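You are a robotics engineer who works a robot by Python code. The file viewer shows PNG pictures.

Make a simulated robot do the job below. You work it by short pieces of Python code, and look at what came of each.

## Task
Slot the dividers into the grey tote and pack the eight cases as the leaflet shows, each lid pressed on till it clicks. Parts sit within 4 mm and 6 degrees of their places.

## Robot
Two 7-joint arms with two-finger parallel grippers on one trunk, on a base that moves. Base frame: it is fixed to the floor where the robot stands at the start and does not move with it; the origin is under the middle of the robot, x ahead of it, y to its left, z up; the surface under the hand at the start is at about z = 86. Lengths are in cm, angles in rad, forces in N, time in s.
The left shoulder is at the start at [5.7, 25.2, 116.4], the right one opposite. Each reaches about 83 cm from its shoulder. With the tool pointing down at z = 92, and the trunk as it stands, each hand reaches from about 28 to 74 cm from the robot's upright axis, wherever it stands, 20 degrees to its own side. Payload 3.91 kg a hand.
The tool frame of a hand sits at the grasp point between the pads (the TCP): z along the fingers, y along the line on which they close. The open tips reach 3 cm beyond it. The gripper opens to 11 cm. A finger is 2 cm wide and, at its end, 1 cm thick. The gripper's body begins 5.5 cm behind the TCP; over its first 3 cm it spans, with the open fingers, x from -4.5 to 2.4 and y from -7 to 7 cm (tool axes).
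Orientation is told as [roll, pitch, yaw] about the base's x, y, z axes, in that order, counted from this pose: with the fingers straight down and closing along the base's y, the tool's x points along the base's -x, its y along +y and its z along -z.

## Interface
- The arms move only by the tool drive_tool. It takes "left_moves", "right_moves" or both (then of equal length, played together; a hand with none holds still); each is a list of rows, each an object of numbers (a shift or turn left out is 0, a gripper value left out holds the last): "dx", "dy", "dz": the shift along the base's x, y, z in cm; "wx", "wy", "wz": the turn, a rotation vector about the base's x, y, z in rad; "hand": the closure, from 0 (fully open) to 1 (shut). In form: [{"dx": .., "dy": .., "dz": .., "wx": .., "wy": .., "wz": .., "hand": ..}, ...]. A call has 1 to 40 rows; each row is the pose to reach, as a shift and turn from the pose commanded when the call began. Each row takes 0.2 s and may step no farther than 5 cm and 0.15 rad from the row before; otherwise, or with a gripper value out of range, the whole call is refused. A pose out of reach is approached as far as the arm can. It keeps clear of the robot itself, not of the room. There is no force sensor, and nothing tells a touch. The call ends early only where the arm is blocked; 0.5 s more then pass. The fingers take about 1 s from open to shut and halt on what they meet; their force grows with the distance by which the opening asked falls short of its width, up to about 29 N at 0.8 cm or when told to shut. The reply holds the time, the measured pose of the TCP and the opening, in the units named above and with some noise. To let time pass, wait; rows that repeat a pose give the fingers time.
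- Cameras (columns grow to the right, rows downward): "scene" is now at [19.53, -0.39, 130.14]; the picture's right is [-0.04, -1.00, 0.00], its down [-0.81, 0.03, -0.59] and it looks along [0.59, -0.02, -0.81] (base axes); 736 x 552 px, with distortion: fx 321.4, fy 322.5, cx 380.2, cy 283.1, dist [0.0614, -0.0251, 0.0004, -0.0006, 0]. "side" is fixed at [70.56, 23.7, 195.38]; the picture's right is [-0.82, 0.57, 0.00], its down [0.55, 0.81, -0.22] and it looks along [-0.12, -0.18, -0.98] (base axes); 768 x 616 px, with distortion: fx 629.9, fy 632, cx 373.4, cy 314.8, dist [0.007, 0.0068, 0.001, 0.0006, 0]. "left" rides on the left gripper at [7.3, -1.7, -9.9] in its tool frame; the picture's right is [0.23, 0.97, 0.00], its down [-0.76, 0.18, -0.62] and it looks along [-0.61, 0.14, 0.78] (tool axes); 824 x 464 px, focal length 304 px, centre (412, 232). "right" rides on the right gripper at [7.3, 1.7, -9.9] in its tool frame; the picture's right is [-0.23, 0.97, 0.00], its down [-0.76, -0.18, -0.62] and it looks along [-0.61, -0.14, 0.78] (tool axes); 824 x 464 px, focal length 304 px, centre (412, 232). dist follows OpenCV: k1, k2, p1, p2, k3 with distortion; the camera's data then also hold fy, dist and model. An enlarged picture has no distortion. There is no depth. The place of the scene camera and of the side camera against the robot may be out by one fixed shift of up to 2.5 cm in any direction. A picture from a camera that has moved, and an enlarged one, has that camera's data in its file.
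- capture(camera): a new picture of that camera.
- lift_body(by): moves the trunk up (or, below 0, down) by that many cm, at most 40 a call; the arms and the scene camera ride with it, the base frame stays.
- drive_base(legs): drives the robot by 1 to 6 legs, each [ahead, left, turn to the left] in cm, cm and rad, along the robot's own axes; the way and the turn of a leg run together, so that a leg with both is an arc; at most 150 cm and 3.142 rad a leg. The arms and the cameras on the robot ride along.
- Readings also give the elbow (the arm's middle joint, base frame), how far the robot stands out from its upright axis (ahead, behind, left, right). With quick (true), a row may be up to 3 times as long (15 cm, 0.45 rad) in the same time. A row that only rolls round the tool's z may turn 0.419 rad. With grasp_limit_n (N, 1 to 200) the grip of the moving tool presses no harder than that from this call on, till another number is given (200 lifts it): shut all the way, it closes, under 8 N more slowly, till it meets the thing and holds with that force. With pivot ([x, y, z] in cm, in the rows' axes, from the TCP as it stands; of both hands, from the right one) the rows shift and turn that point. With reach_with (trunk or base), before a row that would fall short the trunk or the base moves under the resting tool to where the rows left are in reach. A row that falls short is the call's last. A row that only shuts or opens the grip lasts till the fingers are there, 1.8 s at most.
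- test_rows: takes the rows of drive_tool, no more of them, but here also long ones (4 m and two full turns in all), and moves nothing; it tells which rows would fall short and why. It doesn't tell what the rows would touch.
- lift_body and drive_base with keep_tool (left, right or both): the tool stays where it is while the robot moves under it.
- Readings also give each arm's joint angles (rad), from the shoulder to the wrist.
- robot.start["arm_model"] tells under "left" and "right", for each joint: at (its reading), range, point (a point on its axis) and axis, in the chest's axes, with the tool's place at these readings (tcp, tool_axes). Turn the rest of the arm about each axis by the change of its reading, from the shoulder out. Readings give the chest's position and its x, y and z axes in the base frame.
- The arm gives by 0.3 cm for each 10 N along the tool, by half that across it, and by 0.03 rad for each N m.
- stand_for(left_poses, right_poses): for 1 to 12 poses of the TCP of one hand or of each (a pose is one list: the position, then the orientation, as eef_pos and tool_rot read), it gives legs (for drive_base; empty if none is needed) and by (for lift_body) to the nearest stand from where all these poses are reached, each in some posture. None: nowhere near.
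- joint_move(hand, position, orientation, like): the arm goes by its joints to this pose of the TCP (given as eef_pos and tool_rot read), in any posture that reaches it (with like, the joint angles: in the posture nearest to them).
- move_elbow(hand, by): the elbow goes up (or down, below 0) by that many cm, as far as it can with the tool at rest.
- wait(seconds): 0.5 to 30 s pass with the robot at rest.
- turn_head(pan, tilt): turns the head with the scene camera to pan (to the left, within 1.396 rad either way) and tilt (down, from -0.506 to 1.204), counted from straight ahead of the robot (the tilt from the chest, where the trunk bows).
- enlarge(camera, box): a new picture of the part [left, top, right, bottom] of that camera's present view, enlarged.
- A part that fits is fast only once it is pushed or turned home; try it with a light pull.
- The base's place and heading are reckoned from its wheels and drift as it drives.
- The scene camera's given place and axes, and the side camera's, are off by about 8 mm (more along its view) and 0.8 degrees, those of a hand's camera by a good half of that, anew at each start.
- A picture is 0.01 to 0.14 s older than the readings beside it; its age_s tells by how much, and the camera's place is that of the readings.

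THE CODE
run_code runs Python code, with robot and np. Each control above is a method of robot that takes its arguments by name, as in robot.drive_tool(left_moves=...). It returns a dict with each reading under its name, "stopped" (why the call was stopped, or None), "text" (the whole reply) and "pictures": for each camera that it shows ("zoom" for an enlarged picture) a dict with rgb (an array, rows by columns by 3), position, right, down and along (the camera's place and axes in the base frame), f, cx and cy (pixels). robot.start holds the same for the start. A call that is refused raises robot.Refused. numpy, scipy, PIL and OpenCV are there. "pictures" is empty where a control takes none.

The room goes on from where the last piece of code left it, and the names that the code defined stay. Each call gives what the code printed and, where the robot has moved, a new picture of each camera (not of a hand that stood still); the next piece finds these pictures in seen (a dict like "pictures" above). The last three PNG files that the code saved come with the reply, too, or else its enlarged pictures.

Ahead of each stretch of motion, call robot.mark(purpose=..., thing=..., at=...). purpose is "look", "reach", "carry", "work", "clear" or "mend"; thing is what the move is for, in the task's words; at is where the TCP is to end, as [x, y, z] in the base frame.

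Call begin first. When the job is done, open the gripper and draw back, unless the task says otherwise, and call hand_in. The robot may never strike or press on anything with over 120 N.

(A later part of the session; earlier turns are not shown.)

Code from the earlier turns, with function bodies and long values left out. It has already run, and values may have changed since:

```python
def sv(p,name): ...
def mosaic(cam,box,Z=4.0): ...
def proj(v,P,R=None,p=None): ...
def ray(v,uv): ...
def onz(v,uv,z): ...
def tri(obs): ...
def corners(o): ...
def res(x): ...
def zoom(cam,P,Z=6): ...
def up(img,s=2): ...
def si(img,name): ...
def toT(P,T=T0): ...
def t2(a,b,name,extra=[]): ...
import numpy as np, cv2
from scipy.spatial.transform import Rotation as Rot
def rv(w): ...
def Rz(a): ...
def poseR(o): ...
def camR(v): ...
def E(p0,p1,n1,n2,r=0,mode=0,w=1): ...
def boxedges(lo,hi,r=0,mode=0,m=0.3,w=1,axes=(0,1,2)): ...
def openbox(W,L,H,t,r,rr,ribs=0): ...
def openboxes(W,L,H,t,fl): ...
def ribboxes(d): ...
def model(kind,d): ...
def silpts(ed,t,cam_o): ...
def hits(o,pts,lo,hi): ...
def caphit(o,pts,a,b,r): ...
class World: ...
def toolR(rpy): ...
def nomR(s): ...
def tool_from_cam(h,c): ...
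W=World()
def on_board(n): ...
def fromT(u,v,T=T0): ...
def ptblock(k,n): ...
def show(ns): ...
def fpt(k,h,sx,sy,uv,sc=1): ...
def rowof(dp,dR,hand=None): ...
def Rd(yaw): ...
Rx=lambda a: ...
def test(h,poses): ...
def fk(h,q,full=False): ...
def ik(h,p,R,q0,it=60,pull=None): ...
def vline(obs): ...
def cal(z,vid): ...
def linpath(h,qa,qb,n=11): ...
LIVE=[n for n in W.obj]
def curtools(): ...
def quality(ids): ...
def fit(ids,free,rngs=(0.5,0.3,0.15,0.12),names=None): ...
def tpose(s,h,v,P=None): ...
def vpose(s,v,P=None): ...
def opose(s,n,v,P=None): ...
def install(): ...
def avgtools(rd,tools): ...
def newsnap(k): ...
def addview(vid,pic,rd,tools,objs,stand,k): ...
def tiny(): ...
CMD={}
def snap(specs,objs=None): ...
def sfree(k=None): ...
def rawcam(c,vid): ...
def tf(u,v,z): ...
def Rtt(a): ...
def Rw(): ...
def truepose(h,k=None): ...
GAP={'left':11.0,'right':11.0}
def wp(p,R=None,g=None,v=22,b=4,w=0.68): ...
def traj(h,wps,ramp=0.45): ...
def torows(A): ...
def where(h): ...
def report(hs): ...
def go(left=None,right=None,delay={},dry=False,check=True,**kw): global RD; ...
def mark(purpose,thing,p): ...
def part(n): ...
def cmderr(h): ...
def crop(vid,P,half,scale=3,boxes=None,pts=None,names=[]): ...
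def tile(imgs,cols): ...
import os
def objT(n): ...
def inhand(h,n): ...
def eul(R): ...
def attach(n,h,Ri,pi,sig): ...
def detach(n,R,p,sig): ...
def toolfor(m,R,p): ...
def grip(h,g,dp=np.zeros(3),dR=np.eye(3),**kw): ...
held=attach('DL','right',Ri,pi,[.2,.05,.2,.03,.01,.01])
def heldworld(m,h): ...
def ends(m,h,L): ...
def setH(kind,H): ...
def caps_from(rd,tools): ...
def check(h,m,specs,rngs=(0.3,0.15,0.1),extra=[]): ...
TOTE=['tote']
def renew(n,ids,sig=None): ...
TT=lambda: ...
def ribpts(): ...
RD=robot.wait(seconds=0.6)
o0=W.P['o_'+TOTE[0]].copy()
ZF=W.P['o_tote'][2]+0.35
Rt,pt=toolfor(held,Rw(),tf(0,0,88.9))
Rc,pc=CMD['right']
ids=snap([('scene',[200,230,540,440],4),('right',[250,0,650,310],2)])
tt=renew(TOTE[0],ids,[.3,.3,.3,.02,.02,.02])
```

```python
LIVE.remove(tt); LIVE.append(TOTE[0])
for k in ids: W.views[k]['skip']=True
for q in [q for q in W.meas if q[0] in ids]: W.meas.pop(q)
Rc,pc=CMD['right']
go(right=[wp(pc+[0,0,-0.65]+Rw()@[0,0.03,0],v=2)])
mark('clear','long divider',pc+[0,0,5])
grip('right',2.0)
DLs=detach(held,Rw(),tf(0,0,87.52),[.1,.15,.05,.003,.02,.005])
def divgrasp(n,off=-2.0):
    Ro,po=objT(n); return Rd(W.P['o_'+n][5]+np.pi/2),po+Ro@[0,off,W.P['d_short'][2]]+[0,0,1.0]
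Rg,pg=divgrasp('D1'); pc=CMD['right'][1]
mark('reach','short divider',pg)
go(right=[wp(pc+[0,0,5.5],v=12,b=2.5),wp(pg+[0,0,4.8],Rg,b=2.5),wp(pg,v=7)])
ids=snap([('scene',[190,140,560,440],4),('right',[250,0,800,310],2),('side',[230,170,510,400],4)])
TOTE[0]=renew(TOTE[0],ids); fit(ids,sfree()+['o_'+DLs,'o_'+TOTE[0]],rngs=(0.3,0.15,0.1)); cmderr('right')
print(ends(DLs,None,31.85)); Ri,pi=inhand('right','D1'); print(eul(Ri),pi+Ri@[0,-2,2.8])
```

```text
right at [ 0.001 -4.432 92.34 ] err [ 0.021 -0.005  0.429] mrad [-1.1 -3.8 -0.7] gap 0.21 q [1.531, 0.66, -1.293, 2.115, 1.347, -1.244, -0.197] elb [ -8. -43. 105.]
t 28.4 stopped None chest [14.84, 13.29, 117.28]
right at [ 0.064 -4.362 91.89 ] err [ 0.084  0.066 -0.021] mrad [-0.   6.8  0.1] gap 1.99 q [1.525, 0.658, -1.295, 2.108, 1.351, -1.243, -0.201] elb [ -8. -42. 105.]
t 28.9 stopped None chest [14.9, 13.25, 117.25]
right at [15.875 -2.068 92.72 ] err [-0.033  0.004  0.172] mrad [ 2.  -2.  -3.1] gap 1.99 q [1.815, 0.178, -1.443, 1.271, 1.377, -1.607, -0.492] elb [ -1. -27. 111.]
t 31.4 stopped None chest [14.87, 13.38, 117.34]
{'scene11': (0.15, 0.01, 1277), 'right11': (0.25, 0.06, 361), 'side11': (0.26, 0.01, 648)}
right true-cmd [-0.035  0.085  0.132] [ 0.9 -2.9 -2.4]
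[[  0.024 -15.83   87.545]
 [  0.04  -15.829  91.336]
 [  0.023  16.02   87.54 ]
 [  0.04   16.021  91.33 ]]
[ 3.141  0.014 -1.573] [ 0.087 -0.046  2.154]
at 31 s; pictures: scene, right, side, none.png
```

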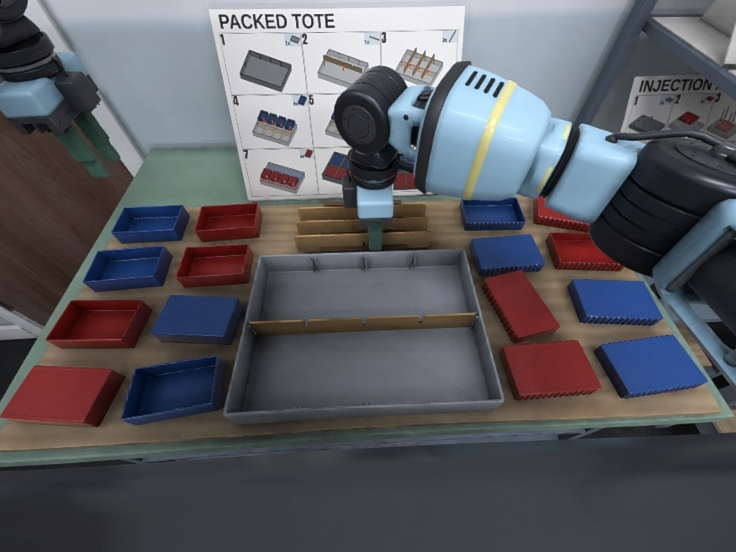

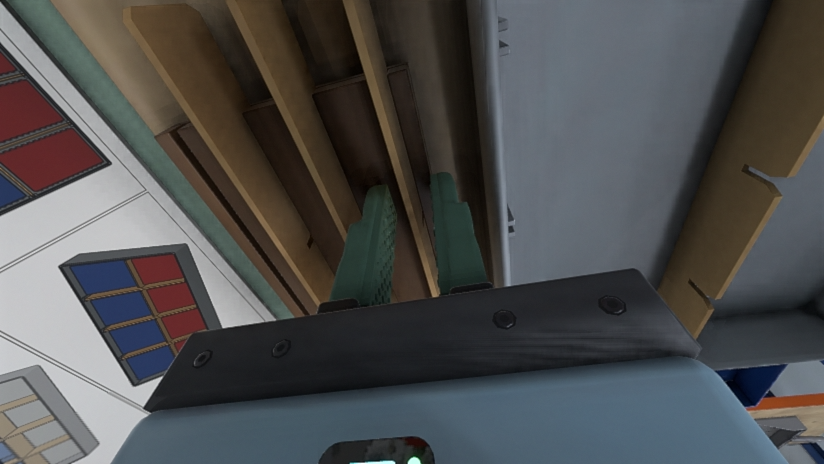

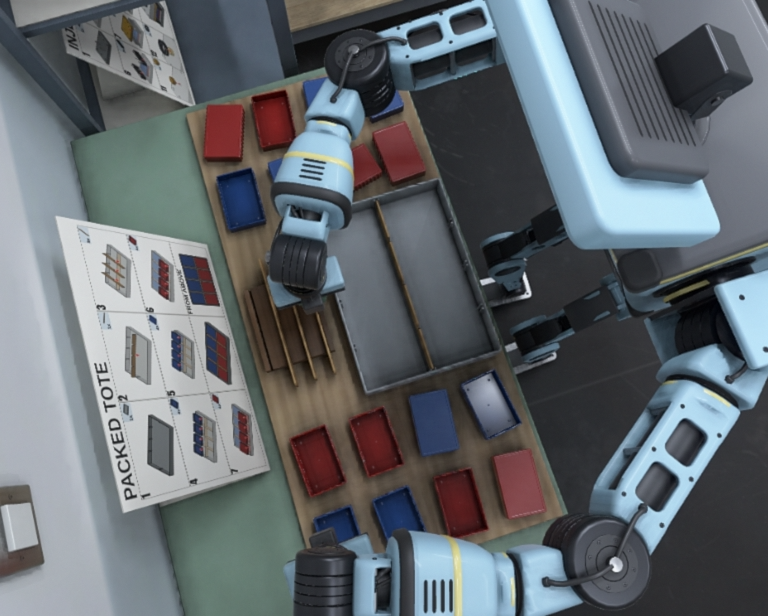

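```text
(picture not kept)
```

```python
PITCH=8.09
def hold(A,n=1): return np.vstack([A]+[A[-1:]]*n)
def take_div(n,v):
    global held
    CMD['right']=truepose('right'); Ri,pi=inhand('right',n)
    grip('right',0,CMD['right'][0]@[0,(pi+Ri@[0,-2,2.8])[1],0])
    pi[1]=0; held=attach(n,'right',Rot.from_euler('xyz',[eul(Ri)[0],0,-np.pi/2]).as_matrix(),pi,[.2,.03,.2,.03,.01,.01])
    Rt,pt=toolfor(held,Rw()@Rz(-np.pi/2),tf(0,v,91.85)); p0=CMD['right'][1]
    mark('carry','short divider',pt-[0,0,4.3])
    go(right=hold(traj('right',[wp(p0+[0,0,7.3],v=10,b=2),wp(pt+[0,0,3],Rt,b=1.5),wp(pt+[0,0,0.8],v=8,b=0.3),wp(pt,v=2.5)])))
def look_div(v,rng=(0.4,0.25,0.15,0.1),newtote=False):
    global ids,DLs
    ids=snap([('scene',[200,210,540,440],4),('right',[150,0,750,310],2),('side',[300,170,510,400],4)]); fr=sfree()+['o_'+held]
    if newtote:
        o0=W.P['o_'+TOTE[0]].copy(); moved=[]
        for i,n in enumerate(LIVE[:]):
            if n==TOTE[0]: TOTE[0]=renew(n,ids); moved.append(TOTE[0])
            elif n==DLs: DLs=renew(n,ids,[.3,.3,.02,.002,.02,.02]); moved.append(DLs)
            elif n in PLACED: m=renew(n,ids,[.3,.3,.02,.002,.02,.02]); PLACED[PLACED.index(n)]=m; moved.append(m)
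        fr+=['o_'+m for m in moved]
    fit(ids,fr,rngs=rng); cmderr('right')
    if newtote: print('tote moved',Rw().T@(W.P['o_'+TOTE[0]][:3]-o0[:3]),(TT()[2]-o0[5])*1000,'long v',toT(objT(DLs)[1],TT()))
    print(ends(held,'right',23.09)-[0,v,0],W.P['o_'+held])
    si(tile([crop(k,tf(u,v,91.3),2.2,1.8,pts=ribpts(),names=[held]) for k,u in ((ids[0],-11.3),(ids[2],11.3),(ids[2],0),(ids[2],-11.3))],4),'a.png')
PLACED=[]
take_div('D1',PITCH+0.04); look_div(PITCH)
```

```text
right at [15.856 -1.886 92.72 ] err [-0.073  0.088  0.04 ] mrad [-2.9  1.9 -1.7] gap 0.22 q [1.815, 0.175, -1.445, 1.26, 1.375, -1.611, -0.496] elb [ -1. -27. 111.]
t 32.2 stopped None chest [14.87, 13.38, 117.34]
right at [-1.815  8.026 96.79 ] err [ 0.1   -0.104 -0.014] mrad [2.  1.9 3.2] gap 0.23 q [1.864, 0.026, -1.466, 1.731, 1.461, -1.688, 1.695] elb [ -1. -22. 112.]
t 36.6 stopped None chest [15.0, 13.27, 117.16]
{'scene12': (0.23, 0.02, 554), 'right12': (0.27, 0.01, 453), 'side12': (0.26, 0.06, 384)}
right true-cmd [ 0.151 -0.1   -0.127] [3.7 3.1 1.8]
[[-11.314  -0.061  91.738]
 [-11.315  -0.064  95.528]
 [ 11.776  -0.014  91.744]
 [ 11.775  -0.018  95.534]] [-2.007  0.001  4.932  3.144  0.003 -1.571]
at 37 s; pictures: scene, right, side, none.png, a.png
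```

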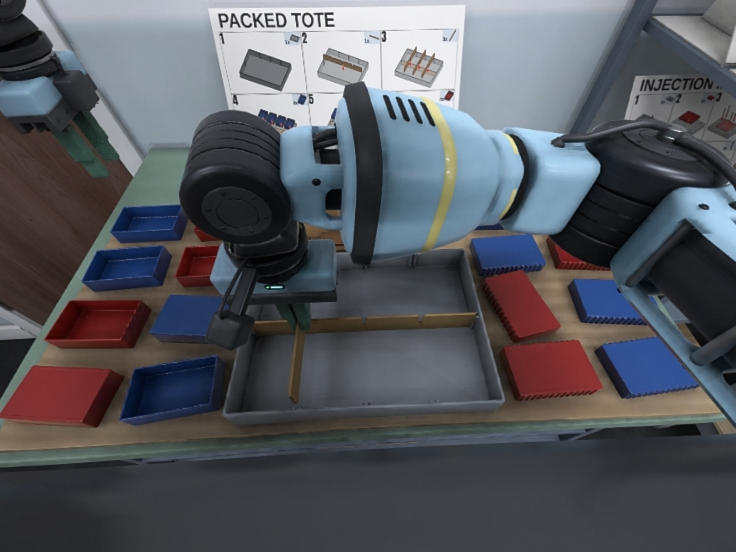

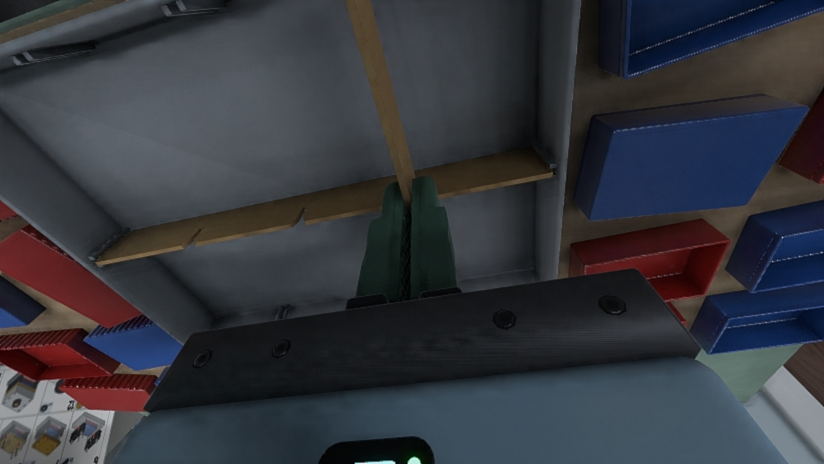

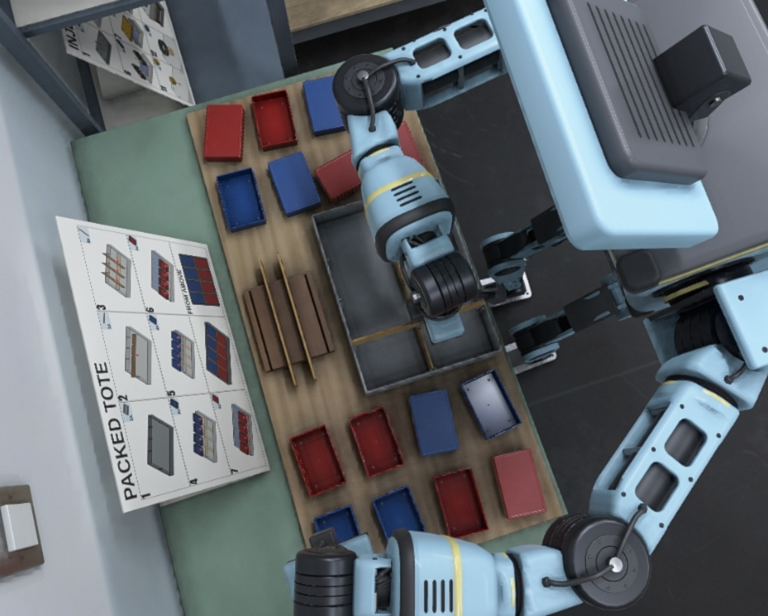

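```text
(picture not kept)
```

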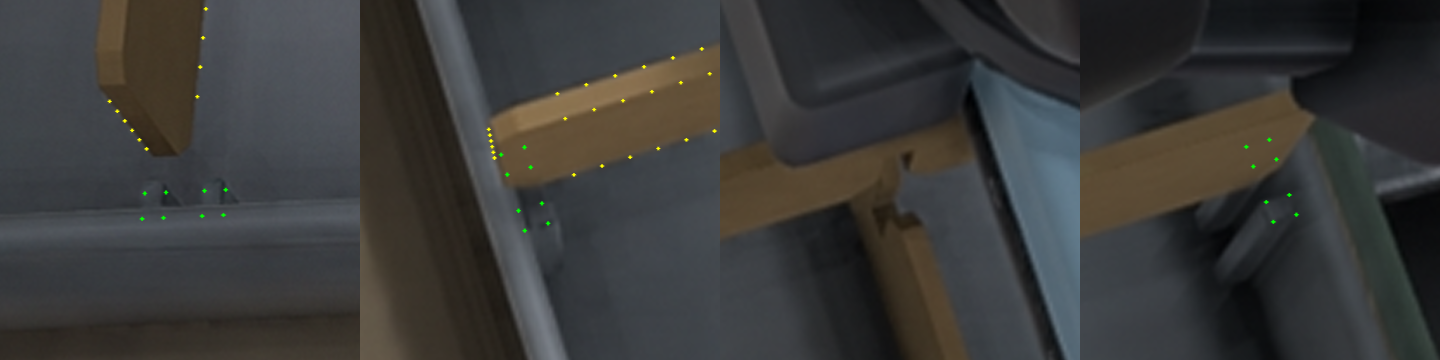

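```python
W.P['d_tote'][[8,9]]=[0.42,3.95]; W.pr['d_tote'][0][[8,9]]=[0.42,3.95]
CMD['right']=truepose('right'); q0=np.array(RD['right_joint angles'])
Rt,pt=toolfor(held,Rw()@Rz(-np.pi/2),tf(0,PITCH+0.02,91.7))
go(right=hold(traj('right',[wp(pt,Rt,v=1)]),2)); print(np.array(RD['right_joint angles'])-q0)
look_div(PITCH,rng=(0.2,0.1))
```

```text
right at [-2.195  8.111 96.66 ] err [-0.201  0.015  0.023] mrad [-0.7 -1.5  3.4] gap 0.23 q [1.862, 0.023, -1.466, 1.738, 1.459, -1.689, 1.703] elb [ -1. -22. 112.]
t 37.5 stopped None chest [15.0, 13.27, 117.16]
[-0.002 -0.003  0.     0.007 -0.002 -0.001  0.008]
{'scene13': (0.24, 0.02, 551), 'right13': (0.27, 0.01, 449), 'side13': (0.29, 0.06, 383)}
right true-cmd [-0.088  0.058  0.043] [ 0.5 -0.7  2.6]
[[-11.654   0.053  91.74 ]
 [-11.656   0.051  95.531]
 [ 11.436   0.127  91.753]
 [ 11.434   0.124  95.544]] [-1.982  0.005  4.93   3.144  0.003 -1.572]
at 38 s; pictures: scene, side, none.png, a.png
```

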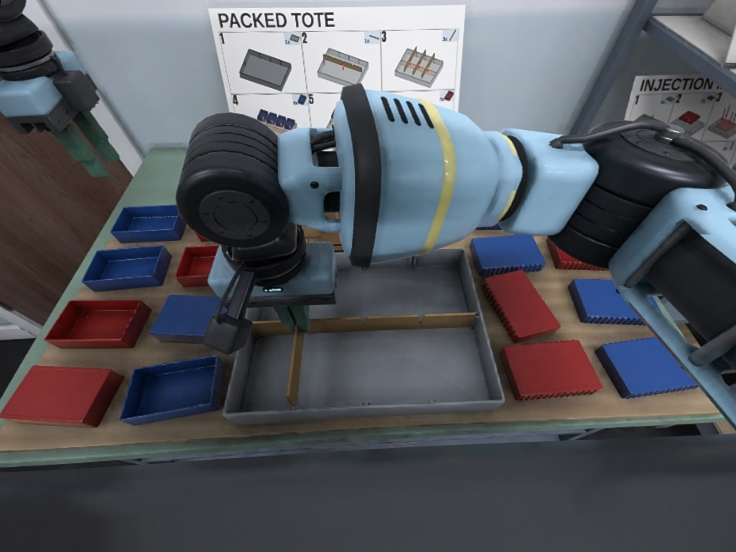

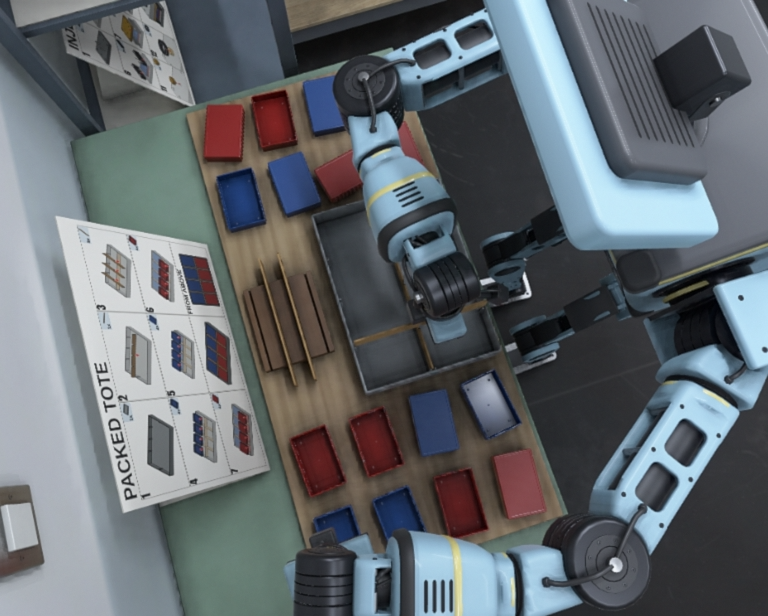

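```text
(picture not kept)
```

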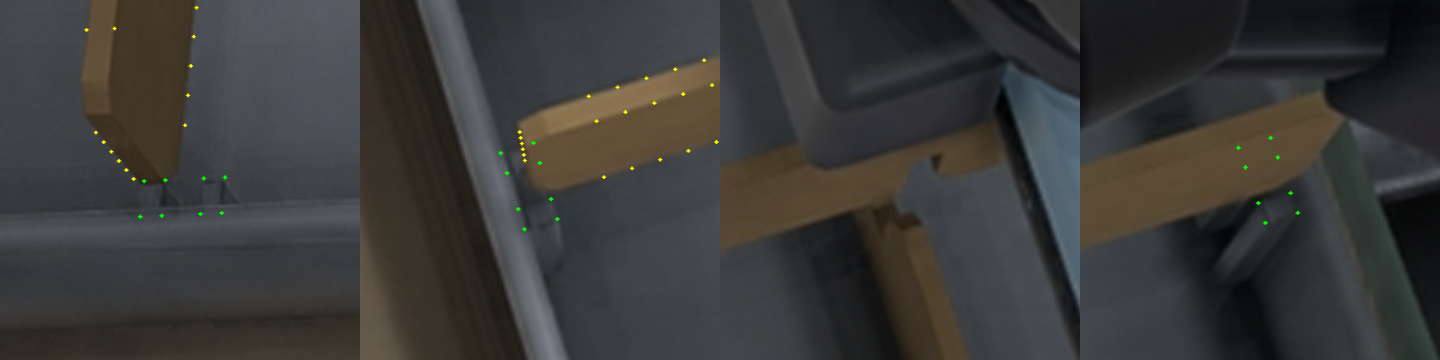

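```python
for k,v in W.views.items():
    if v['cam']=='scene' and v['snap']>0: R,p=W.vpose(v); print(k,p,np.round(Rot.from_matrix(R@W.vpose(W.views['scene2'])[0].T).as_rotvec()*1000,1))
q0=np.array(RD['right_joint angles'])
RD=robot.wait(seconds=1.0); print(np.array(RD['right_joint angles'])-q0)
look_div(PITCH,rng=(0.2,0.1)); os.remove('a.png')
```

```text
scene1 [ 27.51    7.658 130.801] [ 0.7 -0.5 -0.2]
scene2 [ 27.663   7.782 130.703] [0. 0. 0.]
scene3 [ 27.563   7.774 130.855] [ 0.3 -0.4 -0. ]
scene4 [ 27.62    7.762 130.71 ] [ 0.2 -0.5  0.2]
scene5 [ 27.635   7.759 130.695] [ 0.5 -0.6  0.5]
scene6 [ 27.631   7.727 130.697] [ 0.6 -0.6  0.3]
scene7 [ 27.59   7.7  130.72] [ 1.  -0.8  0.5]
scene8 [ 27.631   7.724 130.696] [ 0.6 -0.6  0.3]
scene9 [ 27.554   7.749 130.771] [ 0.6 -0.9  0.5]
scene10 [ 27.62    7.797 130.754] [-0.2 -0.3 -0.1]
scene11 [ 27.584   7.756 130.837] [ 0.6 -0.2  0.2]
scene12 [ 27.695   7.713 130.677] [1.  0.6 0.4]
scene13 [ 27.693   7.719 130.679] [0.9 0.6 0.5]
[0. 0. 0. 0. 0. 0. 0.]
{'scene14': (0.25, 0.02, 552), 'right14': (0.27, 0.01, 447), 'side14': (0.28, 0.06, 384)}
right true-cmd [-0.073  0.046  0.047] [ 0.6 -0.6  2.3]
[[-11.633   0.045  91.738]
 [-11.636   0.043  95.529]
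 [ 11.457   0.104  91.757]
 [ 11.454   0.102  95.548]] [-1.988  0.003  4.933  3.144  0.003 -1.571]
at 39 s; pictures: scene, side, none.png
```

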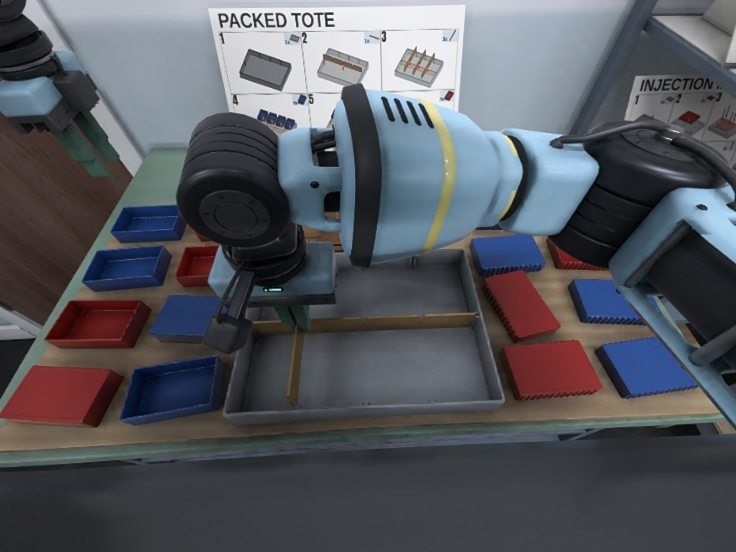

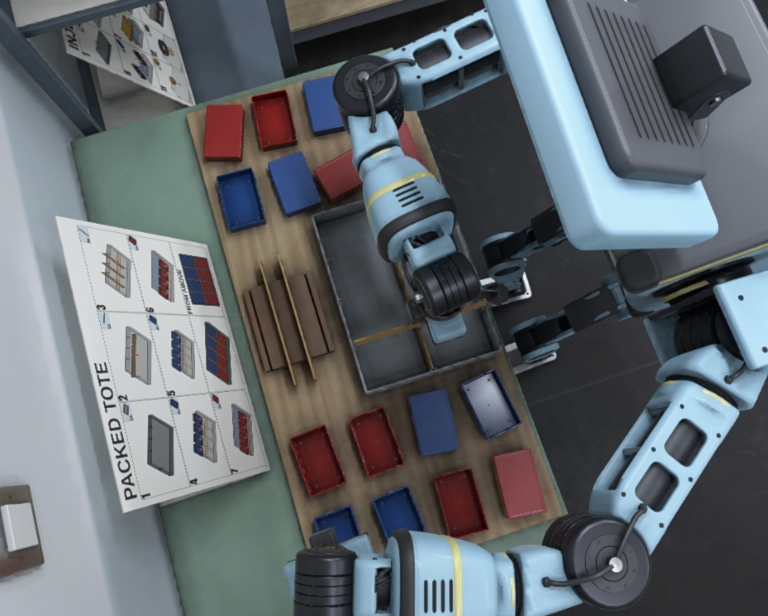

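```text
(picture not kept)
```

```python
CMD['right']=truepose('right')
Rt,pt=toolfor(held,Rw()@Rz(-np.pi/2),tf(-0.02,PITCH+0.015,90.75))
go(right=hold(traj('right',[wp(pt+[0,0,0.85],Rt,v=1,b=0.05),wp(pt,v=1.5)]),1))
look_div(PITCH,rng=(0.4,0.2,0.1),newtote=True)
```

```text
right at [-2.074  8.022 95.96 ] err [-0.079 -0.068  0.272] mrad [  1.3 -13.7  -4.3] gap 0.23 q [1.852, 0.026, -1.48, 1.745, 1.435, -1.679, 1.714] elb [ -1. -22. 112.]
t 39.6 stopped None chest [14.99, 13.27, 117.17]
{'scene15': (0.14, 0.02, 542), 'right15': (0.14, 0.02, 423), 'side15': (0.23, 0.06, 376)}
right true-cmd [-0.007 -0.037  0.142] [  1.1 -12.2  -6. ]
tote moved [ 0.022 -0.001  0.   ] -0.1484028671122628 long v [ 0.023  0.095 87.541]
[[-11.534   0.045  90.782]
 [-11.583   0.041  94.572]
 [ 11.554  -0.108  91.084]
 [ 11.504  -0.112  94.875]] [-1.989 -0.002  4.916  3.145  0.003 -1.571]
at 40 s; pictures: scene, right, side, none.png, a.png
```

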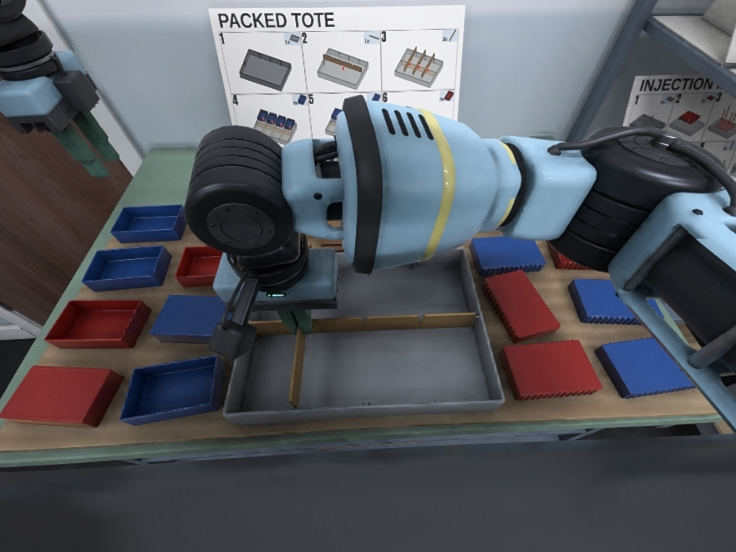

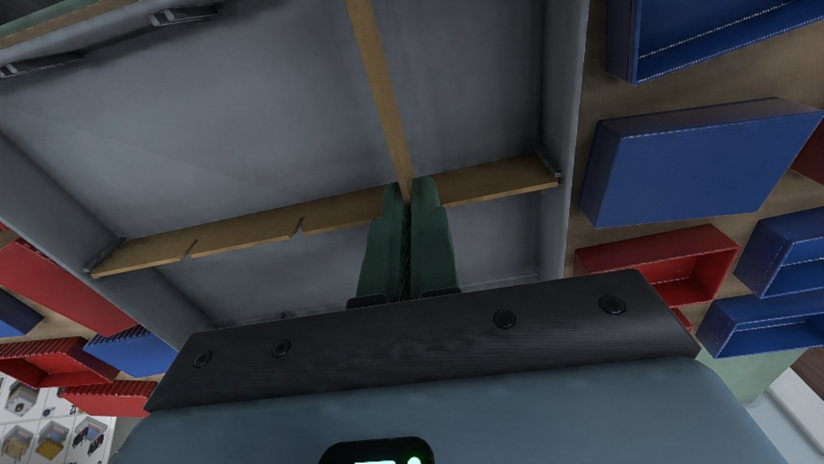

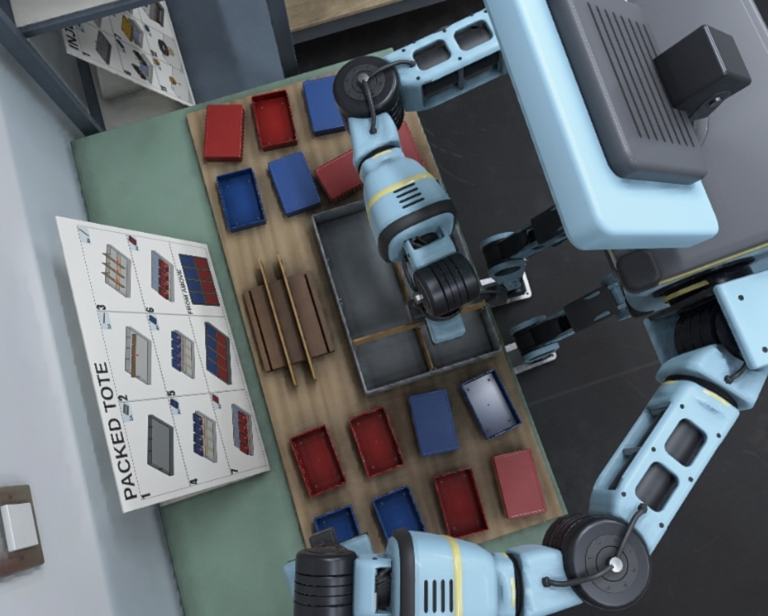

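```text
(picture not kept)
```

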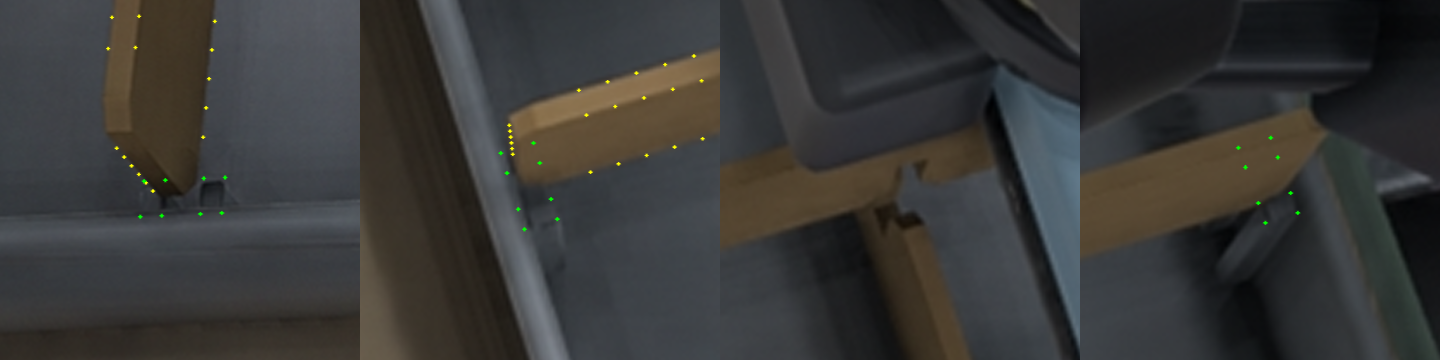

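```python
def sweep(dv_near,dv_far,dz=0,du=0,T=1.2,h='right',ugrip=-2.0):
    a=(dv_far-dv_near)/23.0; dv=dv_near+a*(ugrip+11.5); n=int(round(T/0.2))
    go(**{h:np.array([np.r_[Rw()@[du,dv,dz],0,0,a,0]*(i+1)/n+np.r_[np.zeros(6),GAP[h]] for i in range(n)])},check=False)
sweep(0.0,0.2,dz=-0.05)
look_div(PITCH,rng=(0.4,0.2,0.1),newtote=True)
```

```text
right at [-2.067  8.063 95.78 ] err [-0.05  -0.111  0.142] mrad [-2.6 -8.8 -9. ] gap 0.23 q [1.85, 0.024, -1.48, 1.738, 1.438, -1.679, 1.707] elb [ -1. -23. 112.]
t 41.2 stopped None chest [14.96, 13.26, 117.16]
{'scene16': (0.14, 0.02, 542), 'right16': (0.12, 0.01, 422), 'side16': (0.24, 0.06, 376)}
right true-cmd [-0.017 -0.09   0.123] [ -0.7  -9.  -10.3]
tote moved [-0.002  0.002  0.   ] -0.018737414020753018 long v [ 0.025  0.093 87.543]
[[-11.53    0.058  90.645]
 [-11.614   0.065  94.435]
 [ 11.554  -0.088  91.154]
 [ 11.47   -0.081  94.944]] [-2.014 -0.013  4.874  3.157  0.004 -1.566]
at 41 s; pictures: scene, side, none.png, a.png
```

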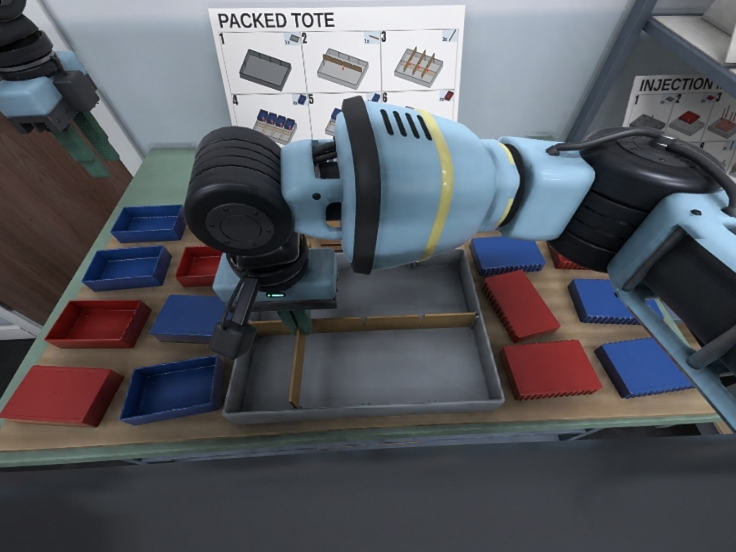

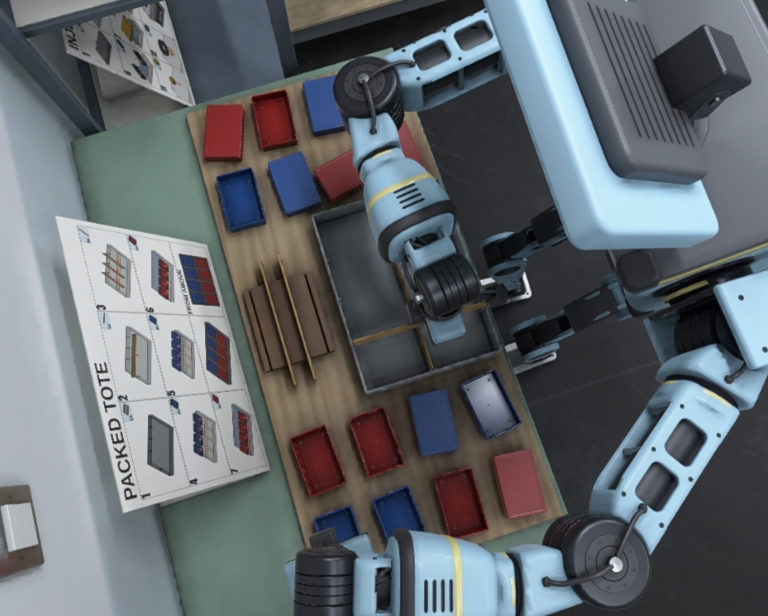

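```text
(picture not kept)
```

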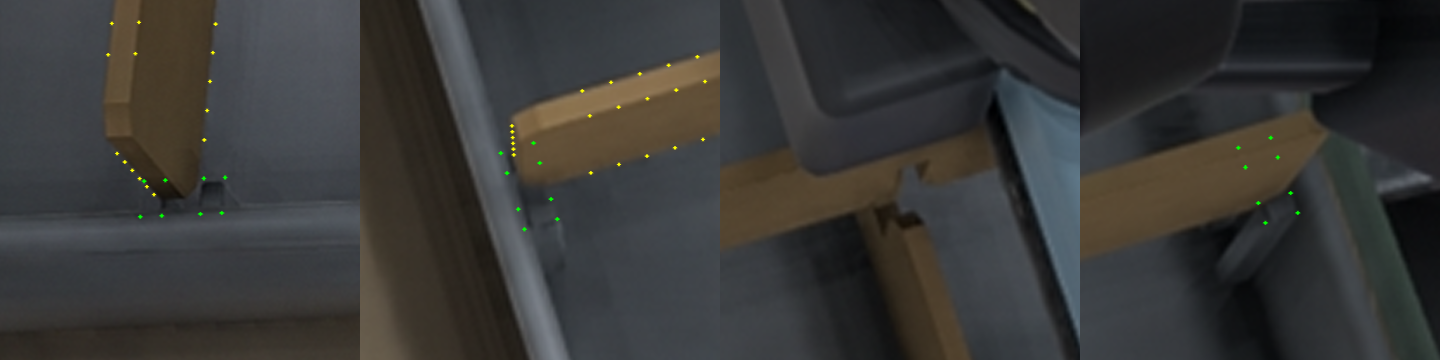

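```python
sweep(-0.02,0.22,dz=-0.05)
look_div(PITCH,rng=(0.4,0.2,0.1),newtote=True)
```

```text
right at [-2.14   8.311 95.59 ] err [-0.124  0.059  0.002] mrad [ -3.7  -1.8 -11.4] gap 0.23 q [1.847, 0.019, -1.482, 1.731, 1.442, -1.681, 1.693] elb [ -1. -22. 112.]
t 42.5 stopped None chest [14.99, 13.26, 117.16]
{'scene17': (0.14, 0.01, 534), 'right17': (0.11, 0.01, 411), 'side17': (0.27, 0.06, 381)}
right true-cmd [-0.073 -0.052  0.013] [ -4.2  -0.1 -10.7]
tote moved [-0.002  0.021  0.   ] 0.43122261504030535 long v [ 0.031  0.103 87.541]
[[-11.629   0.058  90.575]
 [-11.681   0.076  94.365]
 [ 11.459   0.102  90.891]
 [ 11.407   0.12   94.682]] [-2.011 -0.017  4.863  3.158  0.003 -1.565]
at 43 s; pictures: scene, side, none.png, a.png
```

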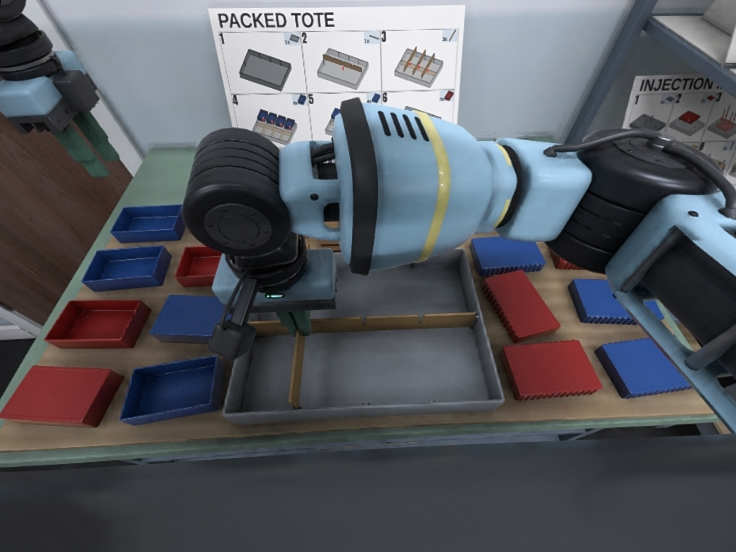

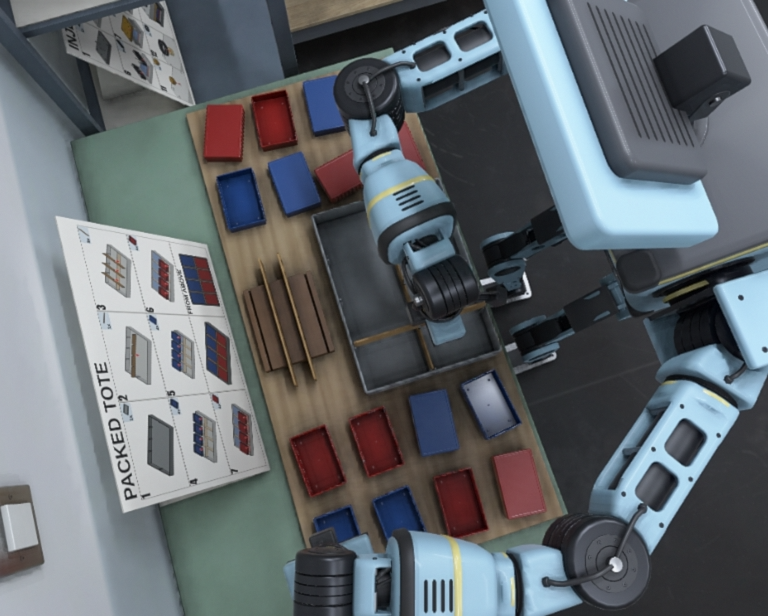

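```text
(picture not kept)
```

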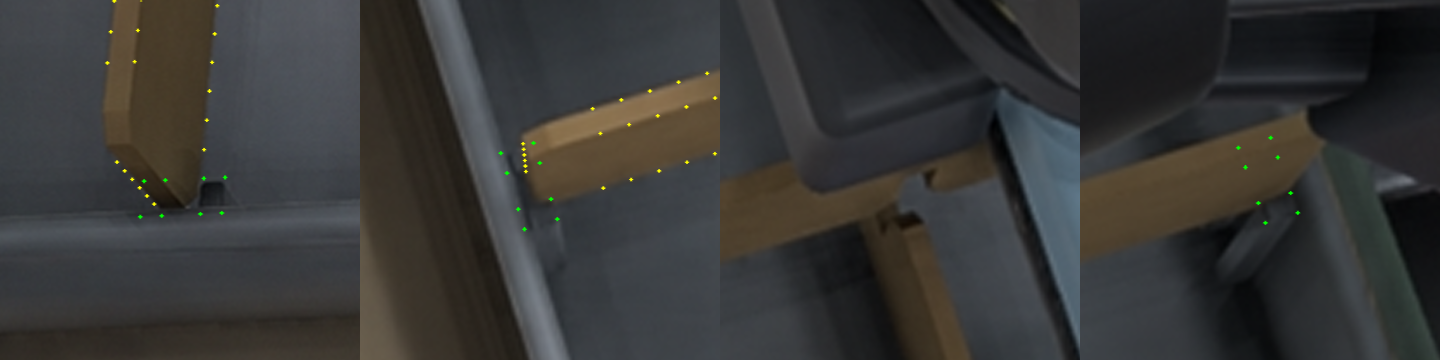

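```python
def zerr(h): return (where(h)[1]-CMD[h][1])[2]
def seat_div(v):
    Rtrue,ptrue=truepose('right'); Rc,pc=CMD['right']
    CMD['right']=(rv(0.5*Rot.from_matrix(Rtrue@Rc.T).as_rotvec())@Rc,0.5*(pc+ptrue))
    ul=toT(objT(DLs)[1],TT())
    Rt,pt=toolfor(held,Rw()@Rz(-np.pi/2),tf(ul[0],v+0.4*ul[1],88.85))
    mark('work','short divider',pt+[0,0,87.53-88.85])
    go(right=[wp(pt+[0,0,1.2],Rt,v=2,b=0.2),wp(pt,v=2)])
    if zerr('right')<0.3: go(right=[wp(pt+[0,0,87.25-88.85],v=2.5)])
seat_div(PITCH); look_div(PITCH,rng=(0.4,0.2,0.1),newtote=True)
```

```text
right at [-1.973  8.171 93.73 ] err [-0.073  0.05  -0.015] mrad [-0.4 -0.4  3.1] gap 0.23 q [1.812, 0.026, -1.503, 1.719, 1.415, -1.653, 1.677] elb [ -1. -22. 111.]
t 43.8 stopped None chest [15.0, 13.27, 117.16]
right at [-1.996  8.143 92.34 ] err [-0.096  0.023  0.195] mrad [-0.4 -1.4  3.1] gap 0.23 q [1.803, 0.026, -1.534, 1.71, 1.401, -1.623, 1.672] elb [ -1. -22. 110.]
t 44.8 stopped None chest [14.89, 13.33, 117.12]
{'scene18': (0.12, 0.02, 495), 'right18': (0.15, 0.01, 314), 'side18': (0.22, 0.06, 365)}
right true-cmd [0.011 0.07  0.245] [ 0.5 -1.7  0.7]
tote moved [0.037 0.055 0.   ] 0.5318573182090947 long v [ 0.029  0.085 87.54 ]
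[[-11.632   0.024  87.487]
 [-11.632   0.023  91.278]
 [ 11.458   0.094  87.488]
 [ 11.458   0.094  91.278]] [-1.907 -0.018  4.875  3.156  0.004 -1.568]
at 45 s; pictures: scene, right, side, none.png, a.png
```

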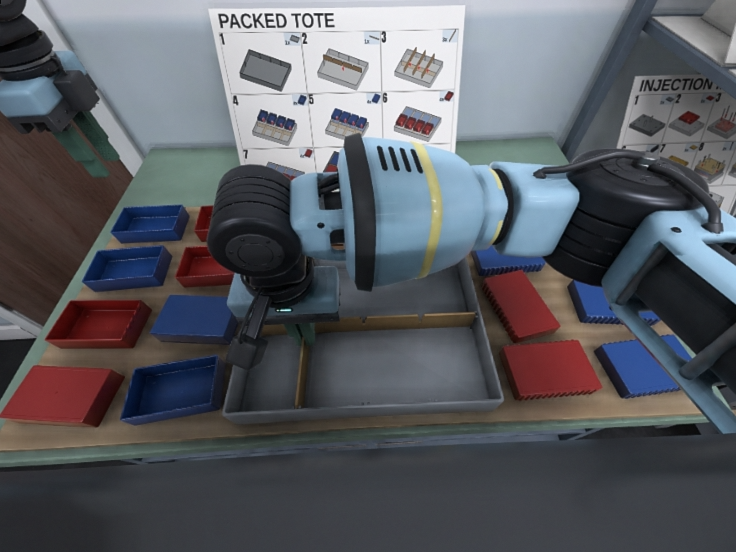

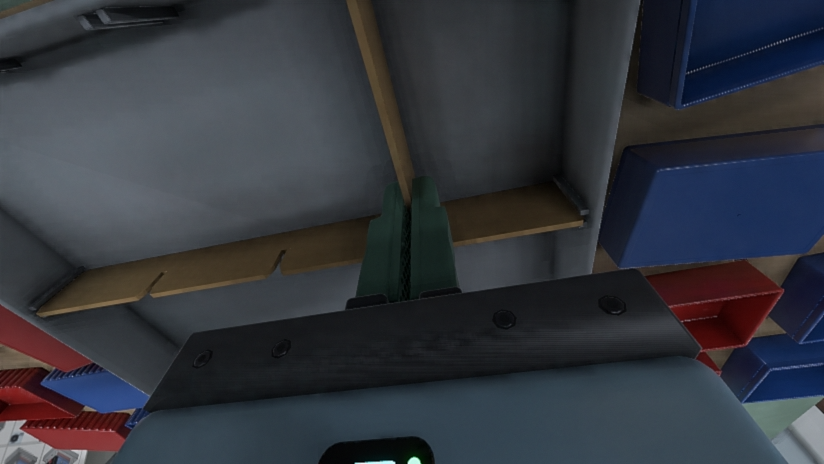

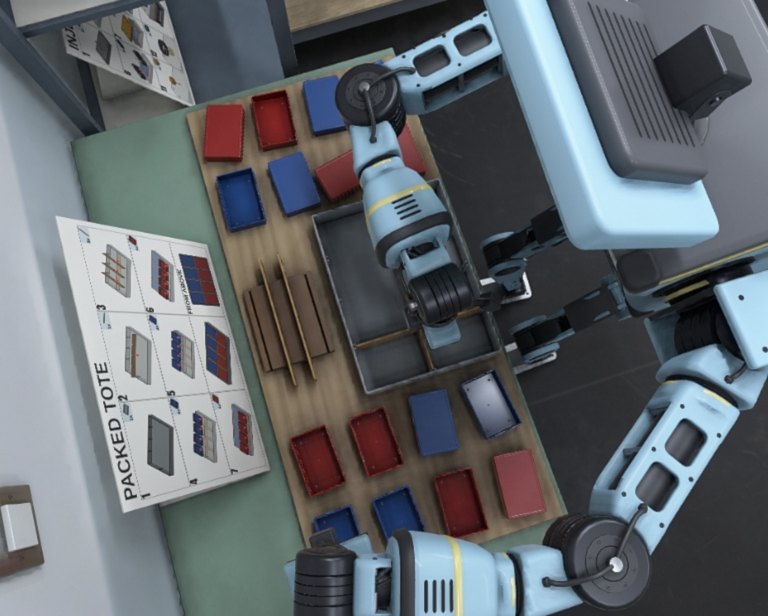

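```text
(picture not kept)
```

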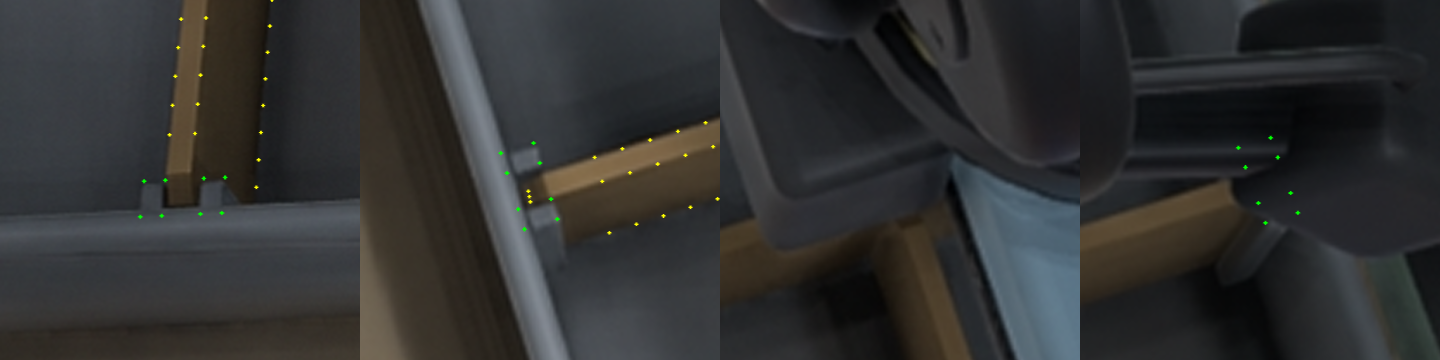

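```python
def rebase(h,g=0.6):
    Rt,pt=truepose(h); Rc,pc=CMD[h]; CMD[h]=(rv(g*Rot.from_matrix(Rt@Rc.T).as_rotvec())@Rc,pc+g*(pt-pc))
def release_div():
    R,p=heldworld(held,'right'); PLACED.append(detach(held,R,p,[.1,.1,.03,.002,.02,.005]))
    mark('clear','short divider',CMD['right'][1]+[0,0,5]); grip('right',2.0)
def reach_div(n):
    global ids
    Rg,pg=divgrasp(n); pc=CMD['right'][1]; mark('reach','short divider',pg)
    go(right=[wp(pc+[0,0,4.5],v=12,b=2),wp(pg+[0,0,4.6],Rg,b=2),wp(pg,v=7)])
    ids=snap([('scene',[190,140,560,440],3),('right',[250,0,800,310],2)])
    fit(ids,sfree()+['o_'+PLACED[-1]],rngs=(0.3,0.15,0.1)); cmderr('right')
    Ri,pi=inhand('right',n); print(eul(Ri),pi+Ri@[0,-2,2.8]); return abs((pi+Ri@[0,-2,2.8])[1])<0.4
def take_div(n,v):
    global held
    Ri,pi=inhand('right',n); rebase('right',0.5)
    grip('right',0,CMD['right'][0]@[0,(pi+Ri@[0,-2,2.8])[1],0])
    pi[1]=0; held=attach(n,'right',Rot.from_euler('xyz',[eul(Ri)[0],0,-np.pi/2]).as_matrix(),pi,[.2,.03,.2,.03,.01,.01])
    Rt,pt=toolfor(held,Rw()@Rz(-np.pi/2),tf(-0.06,v,91.95)); p0=CMD['right'][1]
    mark('carry','short divider',pt-[0,0,4.4])
    go(right=hold(traj('right',[wp(p0+[0,0,7.3],v=10,b=2),wp(pt+[0,0,3],Rt,b=1.5),wp(pt+[0,0,0.8],v=8,b=0.3),wp(pt,v=2)]),2))
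release_div()
if reach_div('D2'): take_div('D2',0.03); look_div(0.0,newtote=True)
```

```text
right at [-1.944  8.156 92.16 ] err [-0.012  0.089  0.015] mrad [-0.4 -1.4  1.1] gap 2.03 q [1.799, 0.028, -1.538, 1.71, 1.396, -1.62, 1.672] elb [ -1. -23. 110.]
t 45.5 stopped None chest [14.93, 13.34, 117.1]
right at [19.258 -2.096 92.43 ] err [-0.002  0.033 -0.118] mrad [-0.  6.  3.] gap 2.03 q [1.878, 0.105, -1.525, 1.052, 1.459, -1.548, -0.628] elb [ -1. -25. 113.]
t 49.3 stopped None chest [14.92, 13.34, 117.12]
{'scene19': (0.16, 0.01, 1455), 'right19': (0.6, 0.12, 264)}
right true-cmd [ 0.003  0.009 -0.097] [-1.3  5.1  2.8]
[-3.14   0.037 -1.568] [ 0.007 -0.04   1.924]
right at [19.243 -2.08  92.46 ] err [-0.058  0.044 -0.04 ] mrad [-3.3 -5.6  2.6] gap 0.24 q [1.878, 0.108, -1.527, 1.065, 1.452, -1.543, -0.62] elb [ -1. -25. 112.]
t 50.0 stopped None chest [14.92, 13.34, 117.12]
right at [-2.182 -0.009 96.75 ] err [-0.131 -0.039  0.078] mrad [-3.   2.7  3.4] gap 0.19 q [1.873, 0.264, -1.48, 1.957, 1.494, -1.672, 1.686] elb [ -1. -30. 113.]
t 54.3 stopped None chest [14.88, 13.36, 117.28]
{'scene20': (0.15, 0.01, 756), 'right20': (0.18, 0.02, 487), 'side20': (0.21, 0.0, 617)}
right true-cmd [-0.019  0.031  0.091] [-2.9  3.   2.4]
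tote moved [-0.004  0.002  0.   ] 0.4598139521565514 long v [ 0.027  0.074 87.541]
[[-11.609   0.011  91.899]
 [-11.614   0.029  95.69 ]
 [ 11.481   0.076  91.929]
 [ 11.476   0.094  95.719]] [-2.021 -0.006  4.841 -3.136  0.002 -1.572]
at 54 s; pictures: scene, right, side, none.png, a.png
```

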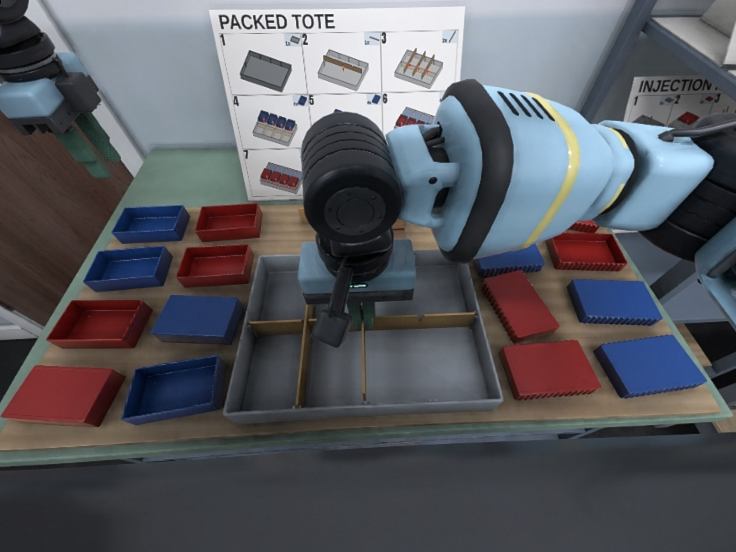

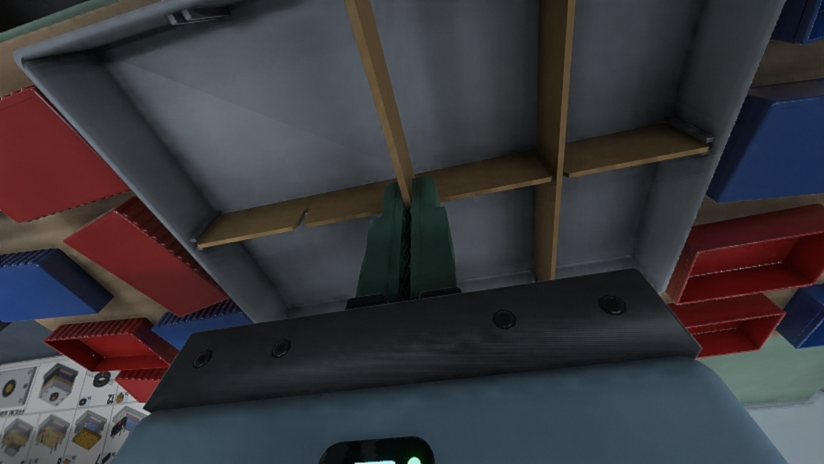

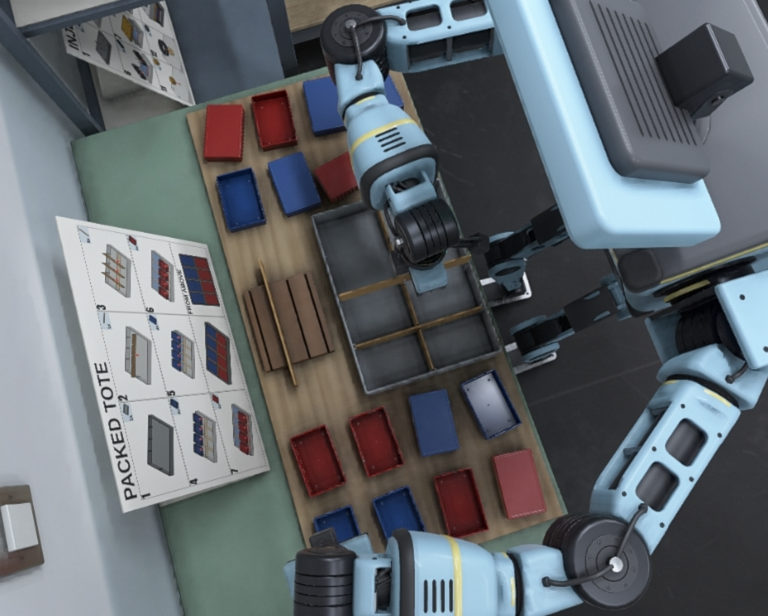

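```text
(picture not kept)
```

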